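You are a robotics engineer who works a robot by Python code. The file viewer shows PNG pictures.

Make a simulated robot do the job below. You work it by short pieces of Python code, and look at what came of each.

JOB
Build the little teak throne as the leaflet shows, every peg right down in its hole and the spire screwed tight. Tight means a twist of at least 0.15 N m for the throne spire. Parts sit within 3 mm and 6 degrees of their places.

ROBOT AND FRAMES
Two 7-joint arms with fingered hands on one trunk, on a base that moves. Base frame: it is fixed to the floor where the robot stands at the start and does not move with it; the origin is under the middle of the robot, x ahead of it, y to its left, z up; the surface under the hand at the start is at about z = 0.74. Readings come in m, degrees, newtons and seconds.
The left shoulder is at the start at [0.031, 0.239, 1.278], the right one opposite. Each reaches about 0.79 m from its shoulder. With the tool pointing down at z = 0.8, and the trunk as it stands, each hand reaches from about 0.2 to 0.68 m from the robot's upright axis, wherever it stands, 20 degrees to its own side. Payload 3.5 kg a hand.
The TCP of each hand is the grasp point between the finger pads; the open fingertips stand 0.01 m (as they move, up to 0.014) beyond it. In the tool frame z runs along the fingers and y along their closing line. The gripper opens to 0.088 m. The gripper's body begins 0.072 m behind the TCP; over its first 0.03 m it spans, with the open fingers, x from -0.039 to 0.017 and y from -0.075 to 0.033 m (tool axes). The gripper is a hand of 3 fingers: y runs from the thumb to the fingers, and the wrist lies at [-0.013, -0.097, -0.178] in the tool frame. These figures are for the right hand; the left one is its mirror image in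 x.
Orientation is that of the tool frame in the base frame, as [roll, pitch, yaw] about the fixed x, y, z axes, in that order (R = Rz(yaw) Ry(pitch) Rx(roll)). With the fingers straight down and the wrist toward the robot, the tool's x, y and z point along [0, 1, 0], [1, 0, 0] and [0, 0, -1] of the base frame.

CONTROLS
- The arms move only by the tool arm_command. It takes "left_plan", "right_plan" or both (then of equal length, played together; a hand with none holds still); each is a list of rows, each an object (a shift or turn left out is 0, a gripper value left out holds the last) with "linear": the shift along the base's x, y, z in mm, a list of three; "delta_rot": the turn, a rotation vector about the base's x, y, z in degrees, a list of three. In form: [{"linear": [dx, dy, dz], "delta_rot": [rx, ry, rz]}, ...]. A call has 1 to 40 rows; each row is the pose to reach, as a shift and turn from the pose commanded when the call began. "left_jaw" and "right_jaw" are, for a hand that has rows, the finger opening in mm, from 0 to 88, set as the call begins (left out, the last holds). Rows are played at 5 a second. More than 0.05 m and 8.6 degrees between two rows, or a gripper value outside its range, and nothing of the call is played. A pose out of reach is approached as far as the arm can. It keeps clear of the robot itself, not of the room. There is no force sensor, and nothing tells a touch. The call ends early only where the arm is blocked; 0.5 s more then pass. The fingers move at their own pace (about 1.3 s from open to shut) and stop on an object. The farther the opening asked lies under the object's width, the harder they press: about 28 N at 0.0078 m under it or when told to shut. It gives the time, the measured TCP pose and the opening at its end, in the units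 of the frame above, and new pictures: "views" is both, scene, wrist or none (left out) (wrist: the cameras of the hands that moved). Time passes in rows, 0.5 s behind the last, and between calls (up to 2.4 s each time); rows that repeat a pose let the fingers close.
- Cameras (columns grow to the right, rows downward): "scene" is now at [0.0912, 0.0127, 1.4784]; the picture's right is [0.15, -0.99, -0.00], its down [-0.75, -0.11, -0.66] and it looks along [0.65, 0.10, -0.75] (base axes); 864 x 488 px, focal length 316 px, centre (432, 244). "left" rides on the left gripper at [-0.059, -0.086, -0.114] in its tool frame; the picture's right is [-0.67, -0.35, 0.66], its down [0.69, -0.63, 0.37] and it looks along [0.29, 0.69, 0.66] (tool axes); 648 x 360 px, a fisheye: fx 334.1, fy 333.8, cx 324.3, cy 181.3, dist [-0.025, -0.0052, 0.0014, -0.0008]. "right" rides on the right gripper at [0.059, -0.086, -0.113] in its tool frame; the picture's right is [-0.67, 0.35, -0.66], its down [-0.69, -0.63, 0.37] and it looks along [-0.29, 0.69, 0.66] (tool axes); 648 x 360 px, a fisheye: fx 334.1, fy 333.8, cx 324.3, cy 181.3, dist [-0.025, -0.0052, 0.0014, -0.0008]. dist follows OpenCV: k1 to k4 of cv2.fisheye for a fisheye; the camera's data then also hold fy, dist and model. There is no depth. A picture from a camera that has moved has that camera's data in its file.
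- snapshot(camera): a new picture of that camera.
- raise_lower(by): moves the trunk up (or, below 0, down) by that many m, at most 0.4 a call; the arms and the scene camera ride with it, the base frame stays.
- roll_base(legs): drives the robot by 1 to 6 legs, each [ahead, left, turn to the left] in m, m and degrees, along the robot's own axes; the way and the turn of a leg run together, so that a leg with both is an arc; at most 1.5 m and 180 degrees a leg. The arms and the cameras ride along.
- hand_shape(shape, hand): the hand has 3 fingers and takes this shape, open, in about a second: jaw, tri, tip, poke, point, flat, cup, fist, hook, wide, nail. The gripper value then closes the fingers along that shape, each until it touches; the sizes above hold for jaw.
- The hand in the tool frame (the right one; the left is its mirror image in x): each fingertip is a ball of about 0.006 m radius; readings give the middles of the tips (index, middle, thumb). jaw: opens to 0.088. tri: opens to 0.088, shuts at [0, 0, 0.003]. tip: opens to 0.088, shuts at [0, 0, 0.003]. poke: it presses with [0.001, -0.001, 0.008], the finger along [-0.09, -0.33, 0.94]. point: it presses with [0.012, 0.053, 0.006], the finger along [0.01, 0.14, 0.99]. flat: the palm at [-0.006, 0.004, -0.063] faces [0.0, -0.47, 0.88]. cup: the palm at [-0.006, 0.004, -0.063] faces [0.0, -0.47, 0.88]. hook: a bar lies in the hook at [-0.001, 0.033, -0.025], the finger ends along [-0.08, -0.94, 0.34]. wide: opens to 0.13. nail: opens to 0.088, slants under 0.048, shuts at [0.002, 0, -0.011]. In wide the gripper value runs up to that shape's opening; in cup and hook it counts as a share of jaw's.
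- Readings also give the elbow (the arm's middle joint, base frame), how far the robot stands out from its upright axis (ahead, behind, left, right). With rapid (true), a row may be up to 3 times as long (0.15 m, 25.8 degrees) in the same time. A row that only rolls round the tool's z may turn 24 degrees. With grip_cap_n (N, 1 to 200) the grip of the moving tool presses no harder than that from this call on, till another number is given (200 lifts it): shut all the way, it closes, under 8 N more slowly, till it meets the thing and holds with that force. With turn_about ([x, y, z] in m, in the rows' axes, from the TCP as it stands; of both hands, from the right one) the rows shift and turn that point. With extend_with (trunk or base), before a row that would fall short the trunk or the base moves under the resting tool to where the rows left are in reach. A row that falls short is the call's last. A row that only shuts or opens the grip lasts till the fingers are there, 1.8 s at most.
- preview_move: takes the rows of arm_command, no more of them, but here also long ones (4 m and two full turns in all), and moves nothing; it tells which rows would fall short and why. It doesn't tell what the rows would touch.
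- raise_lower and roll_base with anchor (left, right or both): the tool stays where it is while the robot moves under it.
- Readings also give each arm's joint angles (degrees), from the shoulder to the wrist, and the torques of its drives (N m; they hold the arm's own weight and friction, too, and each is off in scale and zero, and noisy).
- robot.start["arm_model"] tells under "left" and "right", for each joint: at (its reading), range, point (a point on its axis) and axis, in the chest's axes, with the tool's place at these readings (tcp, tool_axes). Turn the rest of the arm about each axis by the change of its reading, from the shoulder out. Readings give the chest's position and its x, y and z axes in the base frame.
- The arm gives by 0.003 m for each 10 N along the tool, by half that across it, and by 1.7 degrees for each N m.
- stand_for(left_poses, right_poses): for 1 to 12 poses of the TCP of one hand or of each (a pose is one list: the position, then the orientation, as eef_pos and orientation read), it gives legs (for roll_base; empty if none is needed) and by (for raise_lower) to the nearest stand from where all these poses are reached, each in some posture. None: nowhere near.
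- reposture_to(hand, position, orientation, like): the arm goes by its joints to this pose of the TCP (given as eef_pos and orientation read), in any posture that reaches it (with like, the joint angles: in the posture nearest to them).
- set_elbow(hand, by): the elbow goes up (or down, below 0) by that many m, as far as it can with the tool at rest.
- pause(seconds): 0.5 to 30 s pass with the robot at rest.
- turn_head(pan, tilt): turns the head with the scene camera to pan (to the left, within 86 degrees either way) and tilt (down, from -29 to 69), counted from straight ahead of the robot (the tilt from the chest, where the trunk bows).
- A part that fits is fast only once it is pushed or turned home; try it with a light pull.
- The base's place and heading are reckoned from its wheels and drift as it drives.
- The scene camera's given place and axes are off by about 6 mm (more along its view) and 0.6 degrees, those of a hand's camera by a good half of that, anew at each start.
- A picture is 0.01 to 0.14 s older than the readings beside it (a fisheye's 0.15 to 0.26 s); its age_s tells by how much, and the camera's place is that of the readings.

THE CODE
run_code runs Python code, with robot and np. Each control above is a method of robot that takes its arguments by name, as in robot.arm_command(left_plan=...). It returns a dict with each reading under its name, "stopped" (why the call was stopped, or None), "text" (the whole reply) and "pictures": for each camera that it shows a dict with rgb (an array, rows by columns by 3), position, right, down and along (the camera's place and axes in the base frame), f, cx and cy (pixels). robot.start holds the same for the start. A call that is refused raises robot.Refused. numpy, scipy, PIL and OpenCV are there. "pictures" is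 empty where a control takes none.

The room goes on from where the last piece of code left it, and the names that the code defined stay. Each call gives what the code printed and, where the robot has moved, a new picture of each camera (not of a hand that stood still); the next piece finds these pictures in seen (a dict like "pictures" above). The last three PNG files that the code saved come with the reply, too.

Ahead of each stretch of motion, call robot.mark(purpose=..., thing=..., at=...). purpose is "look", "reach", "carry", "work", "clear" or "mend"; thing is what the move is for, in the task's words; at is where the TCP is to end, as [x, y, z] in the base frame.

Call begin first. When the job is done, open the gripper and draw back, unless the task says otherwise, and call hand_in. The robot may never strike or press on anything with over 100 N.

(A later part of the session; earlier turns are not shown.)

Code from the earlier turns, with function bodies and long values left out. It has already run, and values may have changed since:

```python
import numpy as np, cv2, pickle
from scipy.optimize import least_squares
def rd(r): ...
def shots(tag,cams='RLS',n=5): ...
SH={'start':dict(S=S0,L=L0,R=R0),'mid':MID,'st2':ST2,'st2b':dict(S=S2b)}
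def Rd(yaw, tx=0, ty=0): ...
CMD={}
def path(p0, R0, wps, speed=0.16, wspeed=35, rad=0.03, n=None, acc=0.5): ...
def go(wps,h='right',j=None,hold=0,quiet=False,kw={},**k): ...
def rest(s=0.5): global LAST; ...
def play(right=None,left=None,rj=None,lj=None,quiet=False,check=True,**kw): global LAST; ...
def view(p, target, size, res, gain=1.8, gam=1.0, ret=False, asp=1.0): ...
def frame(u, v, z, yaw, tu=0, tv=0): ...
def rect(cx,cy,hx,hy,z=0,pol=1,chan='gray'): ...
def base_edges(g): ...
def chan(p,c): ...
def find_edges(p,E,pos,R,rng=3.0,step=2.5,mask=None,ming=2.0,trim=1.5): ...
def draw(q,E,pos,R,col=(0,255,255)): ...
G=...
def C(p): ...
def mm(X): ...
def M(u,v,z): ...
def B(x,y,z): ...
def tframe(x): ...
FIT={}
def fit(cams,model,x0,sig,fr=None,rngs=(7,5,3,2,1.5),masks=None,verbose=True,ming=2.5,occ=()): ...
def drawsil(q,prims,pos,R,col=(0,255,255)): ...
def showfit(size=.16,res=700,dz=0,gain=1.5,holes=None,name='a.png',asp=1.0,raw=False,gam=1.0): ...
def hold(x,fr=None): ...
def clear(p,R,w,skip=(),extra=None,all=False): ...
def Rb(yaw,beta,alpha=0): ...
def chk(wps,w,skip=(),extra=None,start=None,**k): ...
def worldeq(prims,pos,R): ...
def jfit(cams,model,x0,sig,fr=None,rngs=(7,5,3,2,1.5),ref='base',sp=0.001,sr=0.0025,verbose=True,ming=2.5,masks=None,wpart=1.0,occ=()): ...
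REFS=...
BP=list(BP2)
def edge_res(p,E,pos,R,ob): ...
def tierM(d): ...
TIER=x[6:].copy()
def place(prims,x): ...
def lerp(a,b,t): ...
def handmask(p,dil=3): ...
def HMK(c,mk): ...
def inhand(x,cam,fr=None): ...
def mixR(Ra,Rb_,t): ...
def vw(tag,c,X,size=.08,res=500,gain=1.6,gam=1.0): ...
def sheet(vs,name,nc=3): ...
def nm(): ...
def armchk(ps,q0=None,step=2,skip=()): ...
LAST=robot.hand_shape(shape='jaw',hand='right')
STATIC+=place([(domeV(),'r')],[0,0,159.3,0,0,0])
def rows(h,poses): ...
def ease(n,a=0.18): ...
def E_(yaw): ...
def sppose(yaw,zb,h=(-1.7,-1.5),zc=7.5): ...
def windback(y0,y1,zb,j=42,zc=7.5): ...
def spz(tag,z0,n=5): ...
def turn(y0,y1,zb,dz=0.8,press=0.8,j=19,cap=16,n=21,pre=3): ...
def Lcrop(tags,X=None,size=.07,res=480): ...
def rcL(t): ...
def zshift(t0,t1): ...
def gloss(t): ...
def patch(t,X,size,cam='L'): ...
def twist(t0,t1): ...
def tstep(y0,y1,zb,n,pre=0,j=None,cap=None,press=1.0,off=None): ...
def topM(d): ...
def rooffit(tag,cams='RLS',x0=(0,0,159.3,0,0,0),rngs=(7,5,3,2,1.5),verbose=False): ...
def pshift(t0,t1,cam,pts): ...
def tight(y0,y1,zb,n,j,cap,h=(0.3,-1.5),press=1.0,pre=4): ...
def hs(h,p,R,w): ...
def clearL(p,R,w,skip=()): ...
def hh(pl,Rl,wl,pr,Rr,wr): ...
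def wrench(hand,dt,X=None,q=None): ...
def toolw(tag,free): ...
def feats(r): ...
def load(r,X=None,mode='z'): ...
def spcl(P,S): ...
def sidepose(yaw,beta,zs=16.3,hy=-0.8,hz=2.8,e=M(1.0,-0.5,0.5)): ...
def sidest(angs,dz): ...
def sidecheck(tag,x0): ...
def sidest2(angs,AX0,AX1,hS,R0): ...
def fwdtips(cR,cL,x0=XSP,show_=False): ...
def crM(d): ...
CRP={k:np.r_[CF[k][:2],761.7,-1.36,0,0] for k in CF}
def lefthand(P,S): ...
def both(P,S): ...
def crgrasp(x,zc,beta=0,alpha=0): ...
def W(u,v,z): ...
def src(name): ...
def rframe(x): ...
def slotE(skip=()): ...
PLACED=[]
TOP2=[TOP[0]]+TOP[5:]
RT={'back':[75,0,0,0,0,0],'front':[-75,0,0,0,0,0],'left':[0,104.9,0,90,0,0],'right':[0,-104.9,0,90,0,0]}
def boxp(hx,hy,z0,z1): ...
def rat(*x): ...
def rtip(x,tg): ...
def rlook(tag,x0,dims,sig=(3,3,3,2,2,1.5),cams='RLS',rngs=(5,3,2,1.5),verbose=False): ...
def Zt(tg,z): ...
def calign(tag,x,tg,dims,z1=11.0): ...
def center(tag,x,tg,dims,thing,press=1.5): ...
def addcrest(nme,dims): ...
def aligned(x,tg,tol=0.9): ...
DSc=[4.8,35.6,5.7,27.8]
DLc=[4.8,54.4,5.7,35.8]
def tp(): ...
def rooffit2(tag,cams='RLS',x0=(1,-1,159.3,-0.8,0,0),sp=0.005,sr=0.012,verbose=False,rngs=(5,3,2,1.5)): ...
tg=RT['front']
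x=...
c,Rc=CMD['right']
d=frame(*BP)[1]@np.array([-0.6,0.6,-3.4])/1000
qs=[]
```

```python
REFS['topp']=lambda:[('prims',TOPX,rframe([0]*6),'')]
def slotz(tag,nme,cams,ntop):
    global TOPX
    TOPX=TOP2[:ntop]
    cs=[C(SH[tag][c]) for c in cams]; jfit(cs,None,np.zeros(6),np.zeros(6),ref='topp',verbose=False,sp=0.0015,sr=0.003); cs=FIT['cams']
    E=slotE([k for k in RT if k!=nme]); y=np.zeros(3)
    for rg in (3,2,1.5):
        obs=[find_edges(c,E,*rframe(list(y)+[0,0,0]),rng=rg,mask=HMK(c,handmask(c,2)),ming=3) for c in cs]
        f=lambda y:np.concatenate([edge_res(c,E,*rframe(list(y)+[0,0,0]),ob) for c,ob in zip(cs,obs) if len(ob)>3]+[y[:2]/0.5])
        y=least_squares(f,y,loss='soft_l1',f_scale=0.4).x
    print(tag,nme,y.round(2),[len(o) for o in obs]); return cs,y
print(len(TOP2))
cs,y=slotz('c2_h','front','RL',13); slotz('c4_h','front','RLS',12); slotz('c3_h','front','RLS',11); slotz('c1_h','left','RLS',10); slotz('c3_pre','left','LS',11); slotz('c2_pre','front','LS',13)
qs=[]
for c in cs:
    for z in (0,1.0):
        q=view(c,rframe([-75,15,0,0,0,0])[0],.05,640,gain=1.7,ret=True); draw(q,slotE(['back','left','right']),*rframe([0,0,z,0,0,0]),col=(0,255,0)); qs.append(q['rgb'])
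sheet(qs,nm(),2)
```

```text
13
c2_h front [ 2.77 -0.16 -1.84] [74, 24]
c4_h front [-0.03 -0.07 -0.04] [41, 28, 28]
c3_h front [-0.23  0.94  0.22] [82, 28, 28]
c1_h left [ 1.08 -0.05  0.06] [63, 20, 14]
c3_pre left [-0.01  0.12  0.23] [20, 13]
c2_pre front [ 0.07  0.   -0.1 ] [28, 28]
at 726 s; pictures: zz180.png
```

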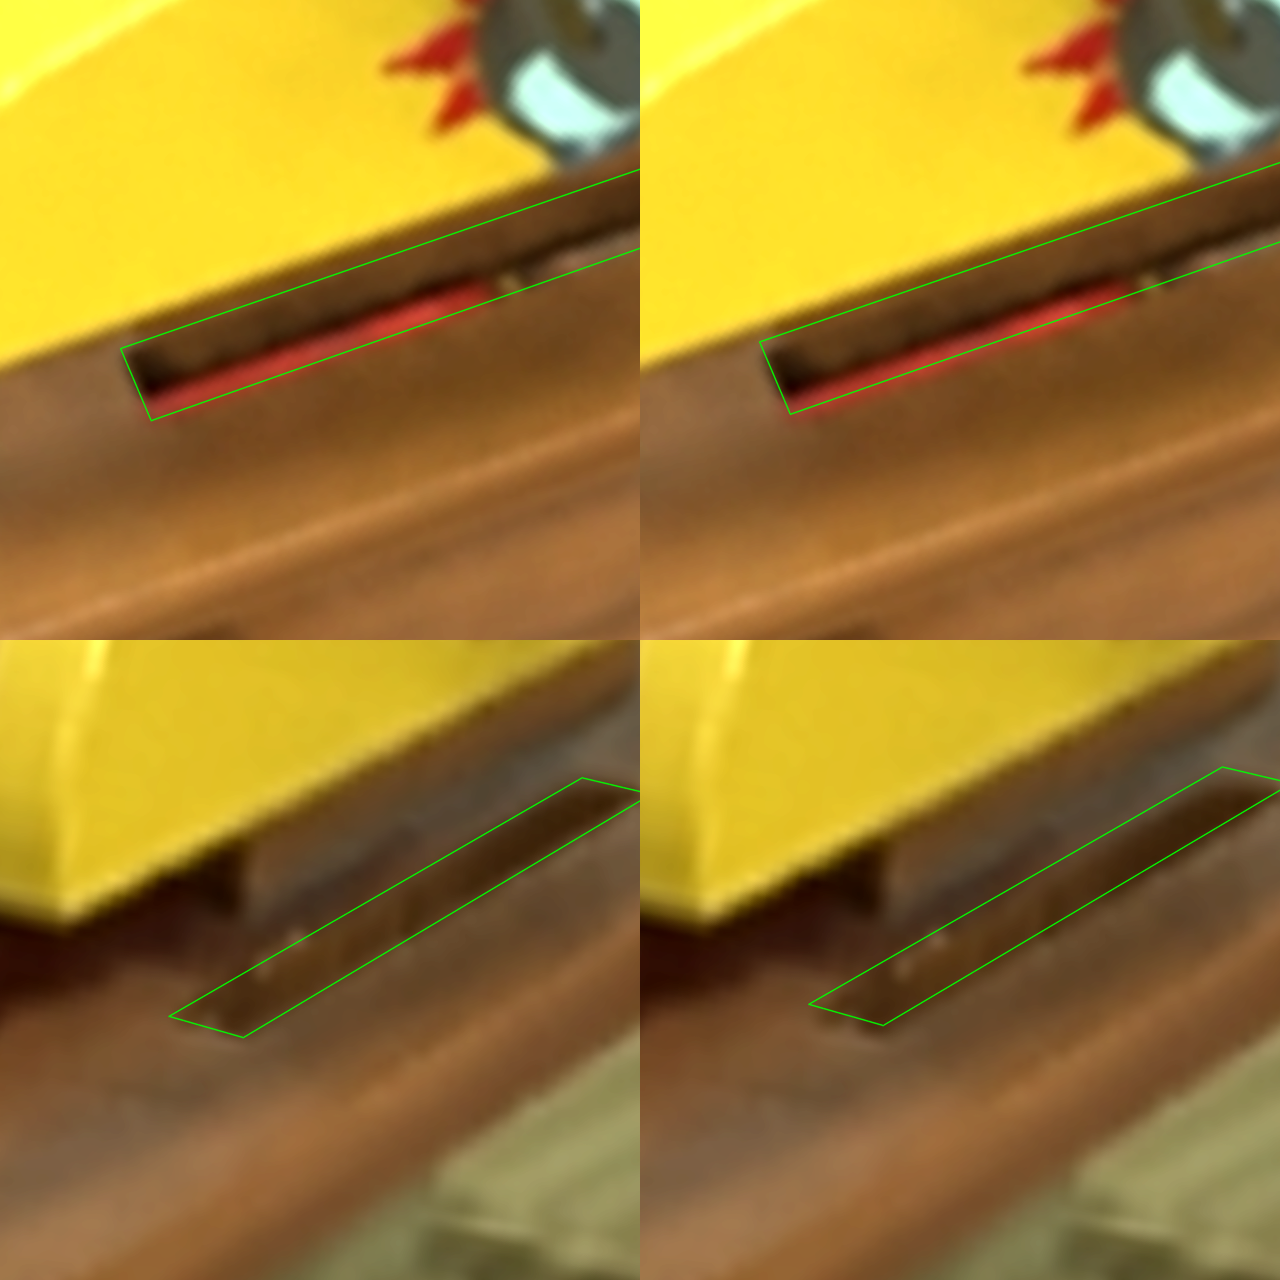

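```python
def rackctl(tag,k,empt,dims):
    c=C(SH[tag]['R']); chan(c,'gray'); mk=handmask(c,2)
    x=fit([c],crM,np.r_[CRP[k],dims],[3,3,2,1,0.01,1,0,0,0,0],fr=tframe,rngs=(7,5,3,2,1.5),ming=2)
    p0,R0_=tframe([x[0],x[1],761.5,-1.4,0,0]); out=[]
    for j in empt:
        hl=G['rfl'] if j<3 else G['rsl']; dv=(R0_.T@(tframe(CRP[j])[0]-tframe(CRP[k])[0]))[1]
        E=rect(0,dv,G['rw'],hl); y=np.zeros(3)
        for rg in (5,3,2,1.5):
            ob=find_edges(c,E,p0+R0_@y/1000,R0_,rng=rg,mask=HMK(c,mk),ming=3)
            y=least_squares(lambda y:np.r_[edge_res(c,E,p0+R0_@y/1000,R0_,ob),y[0]/0.05],y,loss='soft_l1',f_scale=0.4).x
        out.append((j,y.round(2).tolist(),len(ob),'crest above rack top',round(x[2]-761.5-y[2],2)))
    print(tag,out)
rackctl('c2_pre',2,(1,3),DLc); rackctl('c4_pre',4,(3,),DSc); rackctl('c2g',2,(1,3),DLc)
```

```text
fit [658.89, -334.62, 762.9, -1.44, -0.0, -0.57, 4.8, 54.4, 5.7, 35.8] 
 sd [0.16, 0.12, 0.31, 0.08, 0.01, 0.21, 0.0, 0.0, 0.0, 0.0] [(172, 0.07)]
c2_pre [(1, [-0.0, -1.19, 1.33], 71, 'crest above rack top', np.float64(0.07)), (3, [-0.0, 1.53, 1.33], 21, 'crest above rack top', np.float64(0.07))]
fit [655.24, -535.03, 760.58, -1.47, -0.0, -0.75, 4.8, 35.6, 5.7, 27.8] 
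 sd [0.23, 0.21, 0.47, 0.15, 0.01, 0.33, 0.0, 0.0, 0.0, 0.0] [(131, 0.09)]
c4_pre [(3, [-0.01, -0.02, -1.32], 62, 'crest above rack top', np.float64(0.4))]
fit [657.85, -334.08, 761.9, -1.17, -0.0, -1.3, 4.8, 54.4, 5.7, 35.8] 
 sd [0.13, 0.08, 0.21, 0.08, 0.01, 0.23, 0.0, 0.0, 0.0, 0.0] [(178, 0.09)]
c2g [(1, [-0.01, -1.49, 0.48], 83, 'crest above rack top', np.float64(-0.08)), (3, [-0.0, 2.28, 0.84], 29, 'crest above rack top', np.float64(-0.44))]
at 726 s; pictures: none, as the robot has not moved
```

```python
c0,R0=CMD['right']; PLACED.append('front'); addcrest('front',DLc); TOP2[-1]=(TOP2[-1][0]+[0,0,0.0006],'g')
print(clear(c0+[0,0,0.004],R0,17,extra=both,all=True,skip=('roof',)))
p1=c0+[0,0,0.05]+M(-2,0,0); pE,RE=M(390,-140,1030),Rd(45)
wps=[(p1+M(-12,-50,22),mixR(R0,RE,0.2)),(pE,RE)]
chk(wps,70,extra=both,start=(p1,R0),rad=0.04)
up=[(c0+[0,0,0.003],R0),(c0+[0,0,0.004],R0),(c0+[0,0,0.004],R0),(c0+[0,0,0.009],R0),(c0+[0,0,0.022],R0),(c0+[0,0,0.039],R0),(p1,R0)]
ps=path(p1,R0,wps,speed=0.18,rad=0.04); print(robot.preview_move(right_plan=rows('right',up+ps))['text'][:60]); armchk(up+ps)
```

```text
[('Cfront', np.float64(3.0)), ('dome', np.float64(3.7)), ('spireB', np.float64(20.3)), ('post', np.float64(27.6))]
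min clear 11.9 spireB at [ 403.8   60.6 1005.3]
right hand would fall short: row 13, 14, 15, 16 (row 13: joi
arm (106, 'finFR', [405.9, 60.9, 958.1]) end q [8, 42, 0, 142, 90, -120, 61] elbow [ 257.9 -422.2 1034.4] wrist [ 358.4 -216.1 1207.4]
at 726 s; pictures: scene
```

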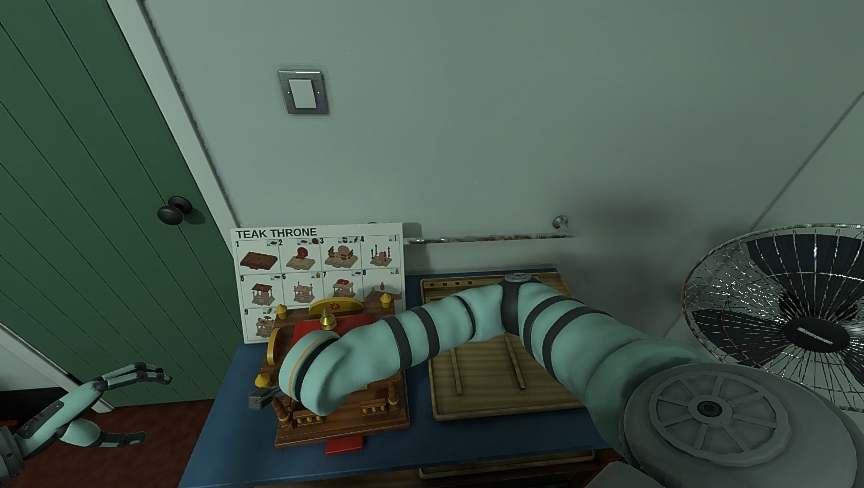

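```python
p1=c0+[0,0,0.05]+M(-4,0,0); up[-1]=(p1,R0)
for pE,RE in ((M(450,-200,980),Rb(55,0,-20)),(M(440,-190,990),Rb(45,0,-15)),(M(470,-210,980),Rb(60,0,-20))):
    wps=[(p1+M(-8,-55,22),mixR(R0,RE,0.15)),(M(420,-120,1025),mixR(R0,RE,0.6)),(pE,RE)]
    chk(wps,60,extra=both,start=(p1,R0),rad=0.04)
    ps=path(p1,R0,wps,speed=0.18,rad=0.04); print(robot.preview_move(right_plan=rows('right',up+ps))['text'][:60]); armchk(up+ps)
    cam=pE+RE@[0.059,-0.086,-0.113]; d_=RE.T@(B(0,0,100)-cam); print('  cam',mm(cam),'dir',(d_/np.linalg.norm(d_)).round(2),round(np.linalg.norm(d_),3))
```

```text
min clear 17.0 spireB at [ 401.8   60.5 1005.3]
right hand would fall short: row 12, 13, 14, 15, 16, 17, 18 
arm (106, 'finFR', [405.9, 60.9, 958.1]) end q [-16, 36, 16, 130, 84, -70, -5] elbow [ 133.8 -462.  1023.4] wrist [ 373.3 -331.7 1113.9]
  cam [ 333.1 -264.  1056.8] dir [0.17 0.67 0.72] 0.4
min clear 17.0 spireB at [ 401.8   60.5 1005.3]
right hand would fall short: row 12, 13, 14, 15, 16, 17 (row
arm (106, 'finFR', [405.9, 60.9, 958.1]) end q [-17, 52, 6, 138, 63, -63, 27] elbow [ 164.9 -509.4 1078.7] wrist [ 350.3 -297.7 1136.6]
  cam [ 318.9 -227.7 1076.9] dir [0.24 0.66 0.71] 0.386
min clear 17.0 spireB at [ 401.8   60.4 1005.3]
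right hand would fall short: row 12, 13, 14, 15, 16, 17 (row
arm (106, 'finFR', [405.9, 60.9, 958.1]) end q [-7, 24, 26, 123, 96, -93, -11] elbow [ 153.6 -397.8  984.2] wrist [ 405.1 -347.8 1113.9]
  cam [ 359.2 -284.  1056.8] dir [0.17 0.68 0.71] 0.408
at 726 s; pictures: scene
```

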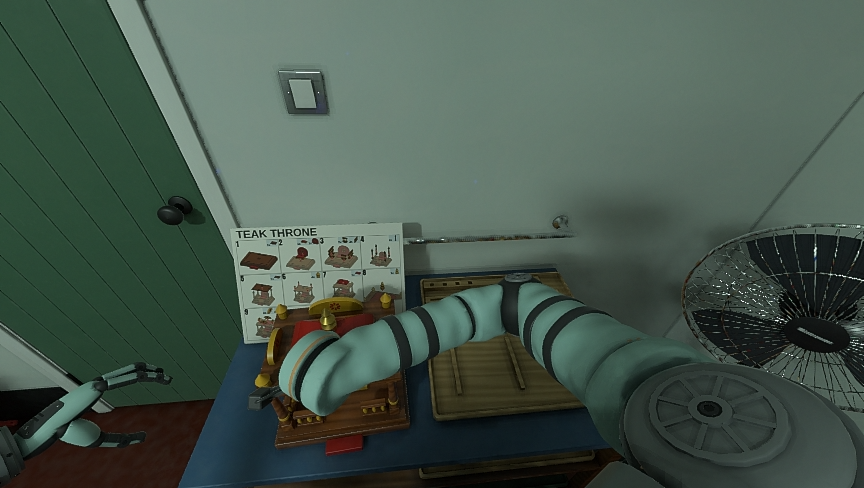

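```python
opts=[]
for pE,RE in ((M(510,-200,970),Rb(55,0,-12)),(M(520,-210,960),Rb(70,0,-15)),(M(510,-200,970),Rb(40,0,-8))):
    wps=[(p1+M(4,-60,18),R0),(M(470,-150,1020),mixR(R0,RE,0.4)),(pE,RE)]
    chk(wps,60,extra=both,start=(p1,R0),rad=0.04); opts.append(wps)
    ps=path(p1,R0,wps,speed=0.18,rad=0.04); print(robot.preview_move(right_plan=rows('right',up+ps))['text'][:160]); armchk(up+ps)
    cam=pE+RE@[0.059,-0.086,-0.113]; d_=RE.T@(B(0,0,100)-cam); print('  cam',mm(cam),'dir',(d_/np.linalg.norm(d_)).round(2),round(np.linalg.norm(d_),3))
```

```text
min clear 17.0 spireB at [ 401.9   60.3 1005.3]
every row is in reach
right fingertips at the last pose, as now bent (base frame): [[0.546, 0.022, 0.968], [0.559, 0.019, 0.969], [0.547, 0.004, 0.967]]
arm (106, 'finFR', [405.9, 60.9, 958.1]) end q [42, 97, -73, 119, 45, -9, 44] elbow [ 308.4 -503.5 1292.4] wrist [ 444.9 -315.2 1123.7]
  cam [ 399.9 -254.3 1062.7] dir [0.31 0.69 0.65] 0.375
min clear 17.0 spireB at [ 401.9   60.2 1005.4]
every row is in reach
right fingertips at the last pose, as now bent (base frame): [[0.557, 0.016, 0.959], [0.57, 0.016, 0.96], [0.563, -0.001, 0.956]]
arm (106, 'finFR', [405.9, 60.9, 958.1]) end q [64, 95, -101, 108, 7, 19, 59] elbow [ 329.1 -485.6 1303.8] wrist [ 484.2 -345.5 1106.6]
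  cam [ 426.1 -295.4 1046.9] dir [0.18 0.75 0.64] 0.399
min clear 16.9 spireB at [ 401.9   60.4 1005.3]
every row is in reach
right fingertips at the last pose, as now bent (base frame): [[0.548, 0.022, 0.968], [0.56, 0.016, 0.969], [0.545, 0.004, 0.968]]
arm (106, 'finFR', [405.9, 60.9, 958.1]) end q [28, 94, -54, 125, 41, -33, 69] elbow [ 303.9 -508.6 1269.3] wrist [ 425.7 -287.3 1132.6]
  cam [ 394.8 -219.7 1069.9] dir [0.46 0.62 0.64] 0.351
at 726 s; pictures: scene
```

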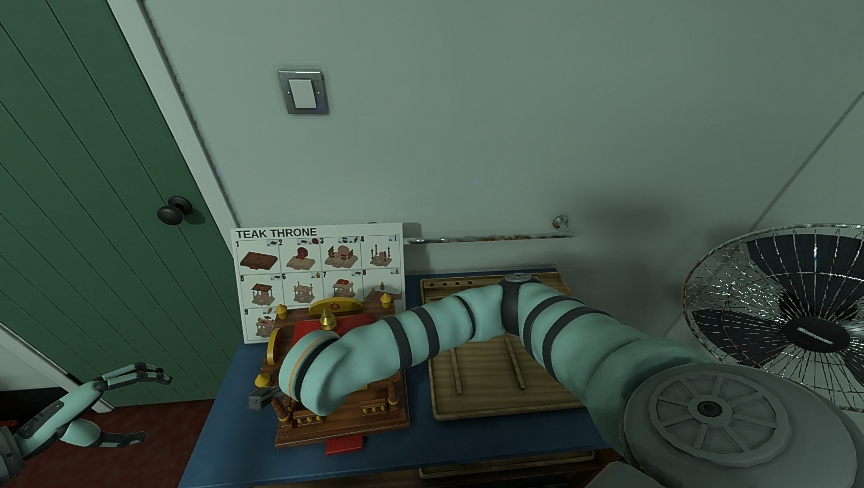

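```python
pE,RE=M(515,-195,955),Rb(62,0,0)
wps=[(p1+M(4,-60,18),R0),(M(470,-150,1020),mixR(R0,RE,0.4)),(pE,RE)]
chk(wps,60,extra=both,start=(p1,R0),rad=0.04); ps=path(p1,R0,wps,speed=0.18,rad=0.04); t_=robot.preview_move(right_plan=rows('right',up+ps))['text']; print(t_[:60]); armchk(up+ps)
assert 'short' not in t_
robot.mark(purpose="clear",thing="long crest",at=pE.tolist())
play(right=up,rj=17,check=False)
go(wps,j=60,speed=0.18,rad=0.04); rest()
o=shots('fin','RLS',8)
sheet([vw('fin',c,B(0,0,110),.40,660,gain=1.5) for c in 'LSR'],nm(),3)
xr=rooffit2('fin','RLS',verbose=True)
```

```text
min clear 17.0 spireB at [ 401.9   60.3 1005.3]
every row is in reach
right fingertips at the last pose, as 
arm (106, 'finFR', [405.9, 60.9, 958.1]) end q [30, 88, -50, 112, 93, -36, 3] elbow [ 319.5 -496.7 1244. ] wrist [ 480.7 -286.5 1132.8]
right at [ 402.6   61.2 1007. ] err uvz [0.7 0.2 1.9] rot [-0.1  0.2 -0. ] w 0.0155 q [58, 33, -63, 122, 82, -141, 160] elb [ 0.409 -0.242  1.132]
right at [ 515.8 -195.1  955.5] err uvz [ 0.8 -0.1  0.5] rot [ 0.1 -0.1 -0.1] w 0.0604 q [26, 86, -44, 113, 92, -39, 5] elb [ 0.314 -0.504  1.236]
fit [1.07, -1.22, 159.27, -0.35, -0.04, -0.03, 0.0] 
 sd [0.32, 0.3, 0.22, 0.09, 0.08, 0.08, 0.0]
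   right [ 1.7  2.7  2.3 10.8 -5.5 -1.4] (197, 0.24) [(58, 0.27), (288, 0.24)]
   left [ 3.3  0.7 -3.  -5.1 -9.5 -5.4] (429, 0.34) [(119, 0.09), (245, 0.18)]
   scene [ 4.3 -1.5 -0.3 -0.8 -7.6 -4.9] (430, 0.31) [(72, 0.21), (62, 0.21)]
fin RLS roof [  1.07  -1.22 159.27  -0.35  -0.04  -0.03] sd [0.32 0.3  0.22 0.09 0.08 0.08]
at 733 s; pictures: scene, right, zz181.png
```

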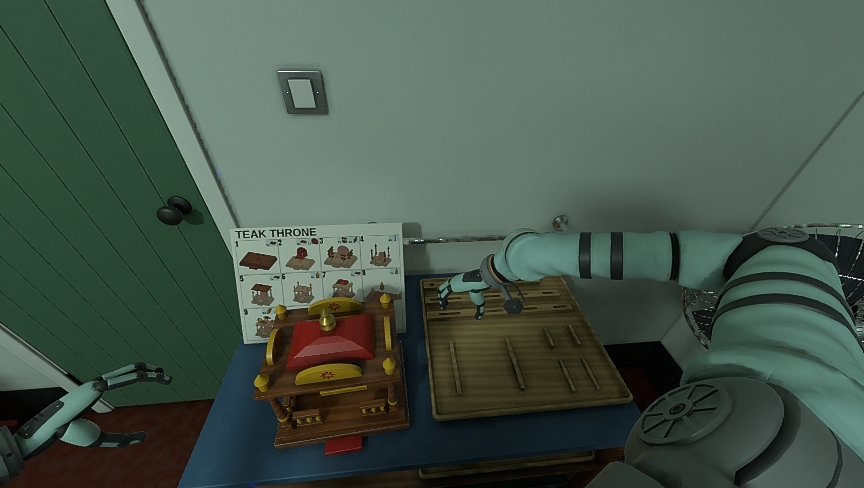

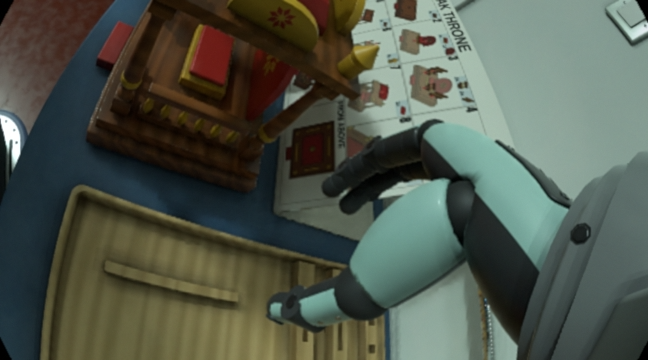

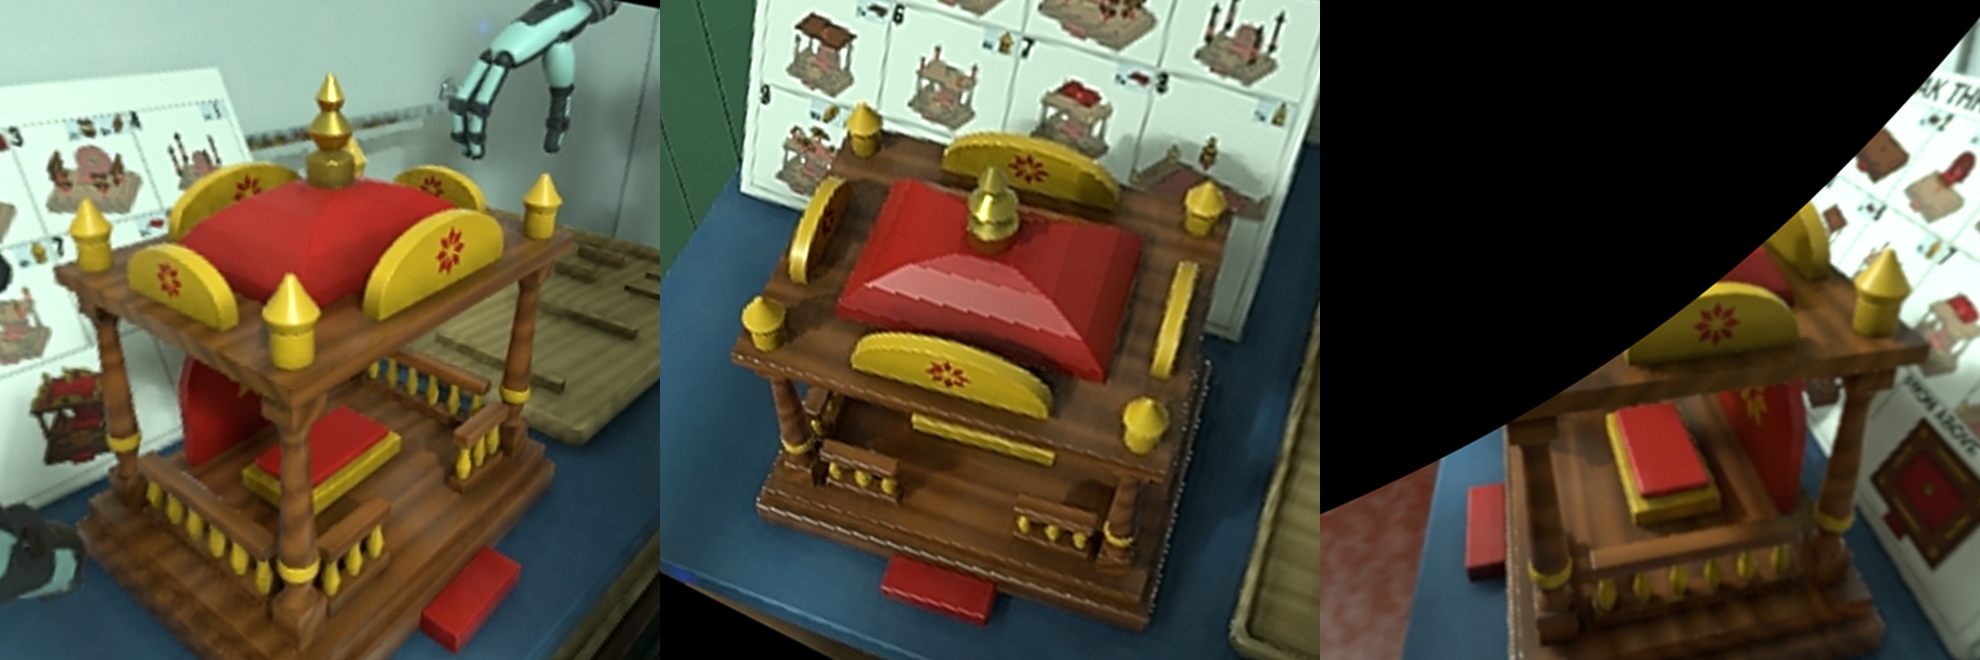

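```python
for i,v in enumerate(STATIC): print(i,v[1],((v[0].min(0)+v[0].max(0))*500).round(1),((v[0].max(0)-v[0].min(0))*1000).round(1),end=' | ' if i%2==0 else '\n')
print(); print(src('gloss')); print(gloss('c1_pre'),gloss('fin'))
```

```text
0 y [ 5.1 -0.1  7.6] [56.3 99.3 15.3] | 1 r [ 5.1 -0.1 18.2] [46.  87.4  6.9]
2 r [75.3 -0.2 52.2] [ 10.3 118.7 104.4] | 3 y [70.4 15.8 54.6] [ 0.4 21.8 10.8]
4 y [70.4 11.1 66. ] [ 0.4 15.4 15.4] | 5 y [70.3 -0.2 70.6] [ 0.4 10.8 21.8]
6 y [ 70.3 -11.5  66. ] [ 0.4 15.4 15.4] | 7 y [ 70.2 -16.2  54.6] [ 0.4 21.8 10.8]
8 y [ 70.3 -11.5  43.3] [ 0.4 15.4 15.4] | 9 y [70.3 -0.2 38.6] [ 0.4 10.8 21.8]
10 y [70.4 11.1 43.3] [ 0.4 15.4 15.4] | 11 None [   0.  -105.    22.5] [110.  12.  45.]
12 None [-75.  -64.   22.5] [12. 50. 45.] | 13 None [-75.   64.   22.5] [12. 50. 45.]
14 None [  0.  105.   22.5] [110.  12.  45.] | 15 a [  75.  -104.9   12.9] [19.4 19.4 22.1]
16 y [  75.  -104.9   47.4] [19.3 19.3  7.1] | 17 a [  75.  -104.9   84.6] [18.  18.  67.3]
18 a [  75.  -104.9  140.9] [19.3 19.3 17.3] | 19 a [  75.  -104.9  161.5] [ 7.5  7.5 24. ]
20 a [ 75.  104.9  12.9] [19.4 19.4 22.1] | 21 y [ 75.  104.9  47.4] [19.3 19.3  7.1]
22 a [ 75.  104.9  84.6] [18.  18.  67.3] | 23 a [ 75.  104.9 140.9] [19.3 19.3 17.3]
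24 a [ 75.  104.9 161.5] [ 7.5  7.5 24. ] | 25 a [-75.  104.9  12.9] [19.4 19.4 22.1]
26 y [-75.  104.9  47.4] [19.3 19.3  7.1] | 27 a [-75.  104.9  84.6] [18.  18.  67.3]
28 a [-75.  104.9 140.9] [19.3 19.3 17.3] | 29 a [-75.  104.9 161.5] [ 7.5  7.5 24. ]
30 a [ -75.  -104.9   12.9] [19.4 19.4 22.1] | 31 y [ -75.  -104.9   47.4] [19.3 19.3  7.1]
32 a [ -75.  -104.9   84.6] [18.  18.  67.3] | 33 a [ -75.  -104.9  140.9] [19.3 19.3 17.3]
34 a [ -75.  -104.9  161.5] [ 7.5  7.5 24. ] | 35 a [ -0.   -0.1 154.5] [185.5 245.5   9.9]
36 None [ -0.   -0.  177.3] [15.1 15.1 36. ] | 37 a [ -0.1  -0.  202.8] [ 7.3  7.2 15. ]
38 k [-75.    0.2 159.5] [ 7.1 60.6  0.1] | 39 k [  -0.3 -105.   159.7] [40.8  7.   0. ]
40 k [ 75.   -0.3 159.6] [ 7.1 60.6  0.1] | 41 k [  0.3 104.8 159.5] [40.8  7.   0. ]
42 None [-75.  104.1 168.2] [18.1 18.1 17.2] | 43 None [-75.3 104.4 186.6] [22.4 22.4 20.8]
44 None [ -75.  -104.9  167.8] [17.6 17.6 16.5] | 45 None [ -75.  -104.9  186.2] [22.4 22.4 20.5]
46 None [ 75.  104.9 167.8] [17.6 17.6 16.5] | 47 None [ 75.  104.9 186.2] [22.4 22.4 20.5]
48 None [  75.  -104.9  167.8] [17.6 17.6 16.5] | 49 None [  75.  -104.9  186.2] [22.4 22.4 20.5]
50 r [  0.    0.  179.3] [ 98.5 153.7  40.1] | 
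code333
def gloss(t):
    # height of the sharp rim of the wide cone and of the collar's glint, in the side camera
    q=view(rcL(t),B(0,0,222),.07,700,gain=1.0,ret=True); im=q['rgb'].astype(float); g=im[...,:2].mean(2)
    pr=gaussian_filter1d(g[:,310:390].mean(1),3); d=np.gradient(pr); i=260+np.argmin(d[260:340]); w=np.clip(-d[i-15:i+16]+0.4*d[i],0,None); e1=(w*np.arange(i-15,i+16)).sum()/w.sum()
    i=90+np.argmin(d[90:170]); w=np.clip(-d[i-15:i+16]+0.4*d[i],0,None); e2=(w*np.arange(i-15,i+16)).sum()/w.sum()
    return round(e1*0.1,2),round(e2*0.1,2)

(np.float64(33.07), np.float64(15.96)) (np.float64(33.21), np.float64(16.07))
at 733 s; pictures: none, as the robot has not moved
```

```python
print(src('railM')); print(src('spM') or src('spireM'))
cs=[C(SH['fin'][c]) for c in 'RLS']
REFS['bonly']=lambda:[('holes',base_edges(G),frame(*BP),''),('prims',tierM(TIER),frame(*BP),'blue')]
def grp(prims,o):
    o=np.array(o)/1000; return [(v[0]-o,v[1] or 'g') for v in prims]
allp={'seat':(STATIC[0:2],[5,0,0]),'back':(STATIC[2:3],[75,0,0]),'pBR':(STATIC[15:19],[75,-104.9,0]),'pBL':(STATIC[20:24],[75,104.9,0]),'pFL':(STATIC[25:29],[-75,104.9,0]),'pFR':(STATIC[30:34],[-75,-104.9,0]),
 'fFL':(STATIC[42:44],[-75,104.9,159.3]),'fFR':(STATIC[44:46],[-75,-104.9,159.3]),'fBL':(STATIC[46:48],[75,104.9,159.3]),'fBR':(STATIC[48:50],[75,-104.9,159.3]),'dome':(STATIC[50:51],[0,0,159.3])}
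for k in RT: allp['c'+k]=(place(crM(DLc if k in('front','back') else DSc),[RT[k][0],RT[k][1],159.3,RT[k][3],0,0]),[RT[k][0],RT[k][1],159.3])
jfit(cs,topM,np.r_[xr[:6],0],[3,3,0.3,2,.1,.1,0],ref='low',sp=0.005,sr=0.012,rngs=(5,3,2,1.5),verbose=False); cf=FIT['cams']
every=[(v[0],v[1]) for i,v in enumerate(STATIC) if i in list(range(3))+list(range(11,19))+list(range(20,24))+list(range(25,29))+list(range(30,34))+[35]+list(range(42,51))]+[p for k in RT for p in allp['c'+k][0]]
for k,(pr,o_) in allp.items():
    g_=grp(pr,o_); others=[v for v in every if not any(v[0] is p[0] for p in pr)]
    sig=[2,2,2,0 if k[0] in 'pf' else 3,2,2,0]
    xx=jfit(cf,lambda d:g_,np.r_[o_,0,0,0,0],sig,ref=None,sp=1e-5,sr=1e-5,rngs=(4,3,2,1.5),verbose=False,occ=worldeq(others,*frame(*BP)))
    print(k,'off',(xx[:3]-o_).round(1),'rot',xx[3:6].round(1),'sd',FIT['sd'][:6].round(1),[len(o) for o in FIT['obs']])
qs=[]
for c in cf:
    q=view(c,B(0,0,100),.36,660,gain=1.6,ret=True); drawsil(q,every,*frame(*BP)); qs.append(q['rgb'])
sheet(qs,nm(),3)
```

```text
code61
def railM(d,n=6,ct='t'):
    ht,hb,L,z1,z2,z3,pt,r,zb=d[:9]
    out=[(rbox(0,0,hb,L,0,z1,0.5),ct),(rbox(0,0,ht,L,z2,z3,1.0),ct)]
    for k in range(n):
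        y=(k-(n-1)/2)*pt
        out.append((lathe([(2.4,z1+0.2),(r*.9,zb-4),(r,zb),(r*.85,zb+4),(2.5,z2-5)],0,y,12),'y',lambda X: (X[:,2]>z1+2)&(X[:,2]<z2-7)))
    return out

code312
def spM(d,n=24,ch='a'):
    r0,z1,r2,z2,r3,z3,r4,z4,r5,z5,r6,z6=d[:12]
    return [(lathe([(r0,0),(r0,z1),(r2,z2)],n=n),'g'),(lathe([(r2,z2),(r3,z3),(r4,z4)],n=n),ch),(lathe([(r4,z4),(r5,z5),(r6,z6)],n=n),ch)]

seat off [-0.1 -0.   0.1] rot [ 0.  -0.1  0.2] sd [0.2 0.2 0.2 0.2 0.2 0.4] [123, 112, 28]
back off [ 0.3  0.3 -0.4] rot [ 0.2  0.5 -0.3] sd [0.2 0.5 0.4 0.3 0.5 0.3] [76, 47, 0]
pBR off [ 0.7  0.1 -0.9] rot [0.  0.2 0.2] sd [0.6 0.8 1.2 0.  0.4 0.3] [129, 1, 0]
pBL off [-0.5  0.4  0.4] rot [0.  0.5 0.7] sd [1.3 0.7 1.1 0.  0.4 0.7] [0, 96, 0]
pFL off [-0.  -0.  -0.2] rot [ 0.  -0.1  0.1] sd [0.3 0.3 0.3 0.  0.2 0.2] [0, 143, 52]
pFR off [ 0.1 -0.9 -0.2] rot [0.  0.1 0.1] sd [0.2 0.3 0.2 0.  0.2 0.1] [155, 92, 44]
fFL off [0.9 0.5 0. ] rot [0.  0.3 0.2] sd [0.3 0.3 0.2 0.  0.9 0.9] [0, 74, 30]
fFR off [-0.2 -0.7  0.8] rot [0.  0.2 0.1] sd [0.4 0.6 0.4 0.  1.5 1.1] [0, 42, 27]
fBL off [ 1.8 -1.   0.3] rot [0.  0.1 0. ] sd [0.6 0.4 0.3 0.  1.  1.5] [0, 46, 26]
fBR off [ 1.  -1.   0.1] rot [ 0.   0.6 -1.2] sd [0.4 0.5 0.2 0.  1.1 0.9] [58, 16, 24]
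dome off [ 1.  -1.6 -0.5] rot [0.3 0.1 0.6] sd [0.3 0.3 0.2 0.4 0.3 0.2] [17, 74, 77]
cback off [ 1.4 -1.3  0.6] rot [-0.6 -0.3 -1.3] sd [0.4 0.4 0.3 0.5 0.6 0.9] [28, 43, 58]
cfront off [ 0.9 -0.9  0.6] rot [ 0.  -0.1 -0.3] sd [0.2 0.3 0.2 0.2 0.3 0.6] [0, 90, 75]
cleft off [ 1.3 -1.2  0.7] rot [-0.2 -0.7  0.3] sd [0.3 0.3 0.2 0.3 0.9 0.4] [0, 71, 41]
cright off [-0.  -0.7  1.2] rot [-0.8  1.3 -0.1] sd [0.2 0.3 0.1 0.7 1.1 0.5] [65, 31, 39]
at 733 s; pictures: zz182.png
```

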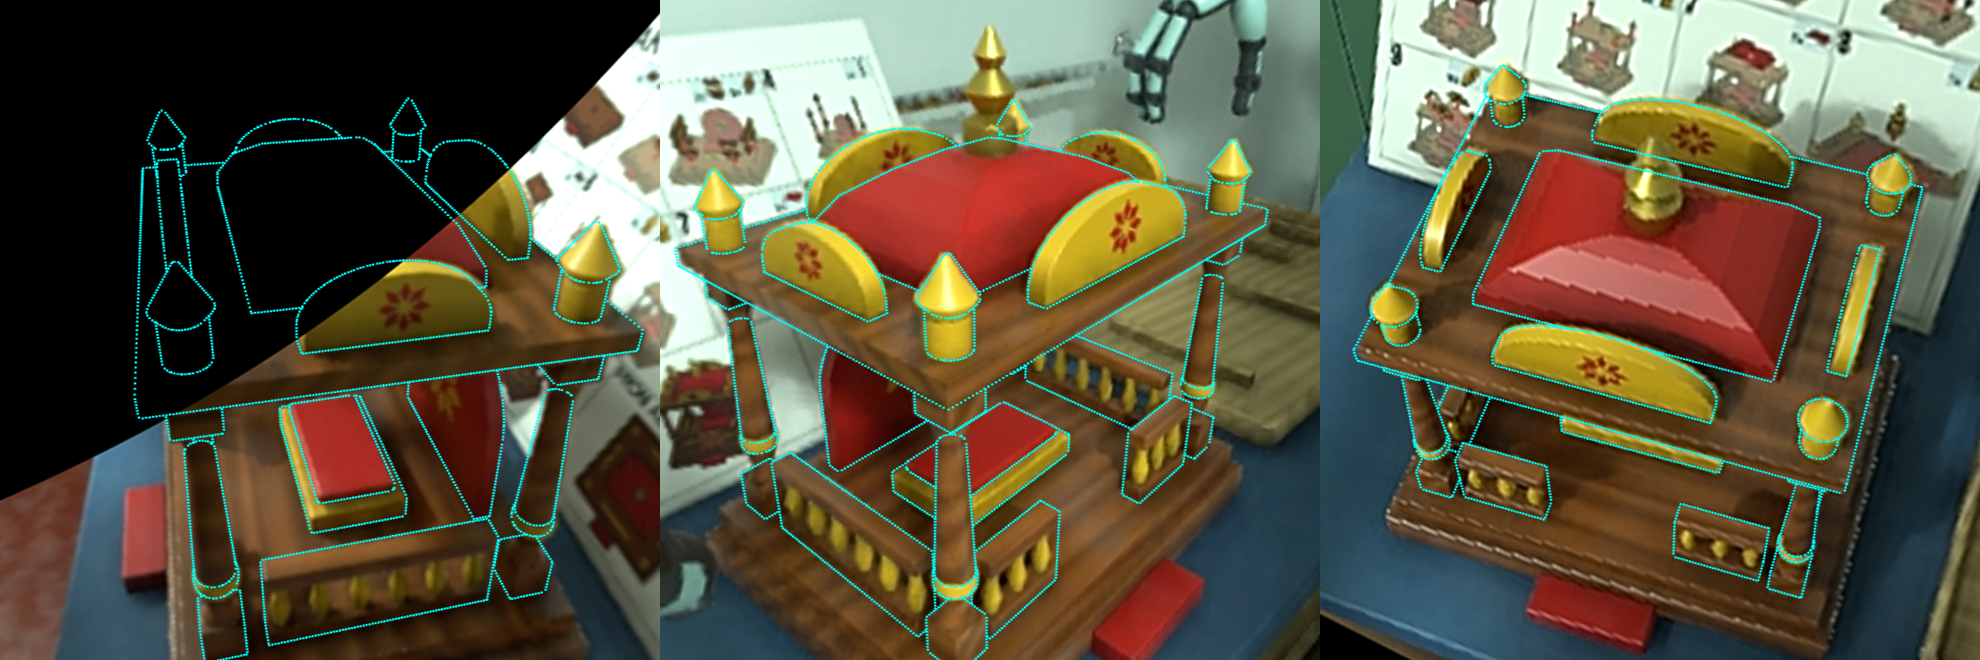

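Request:
hand_in()

```text
Handed in.
```

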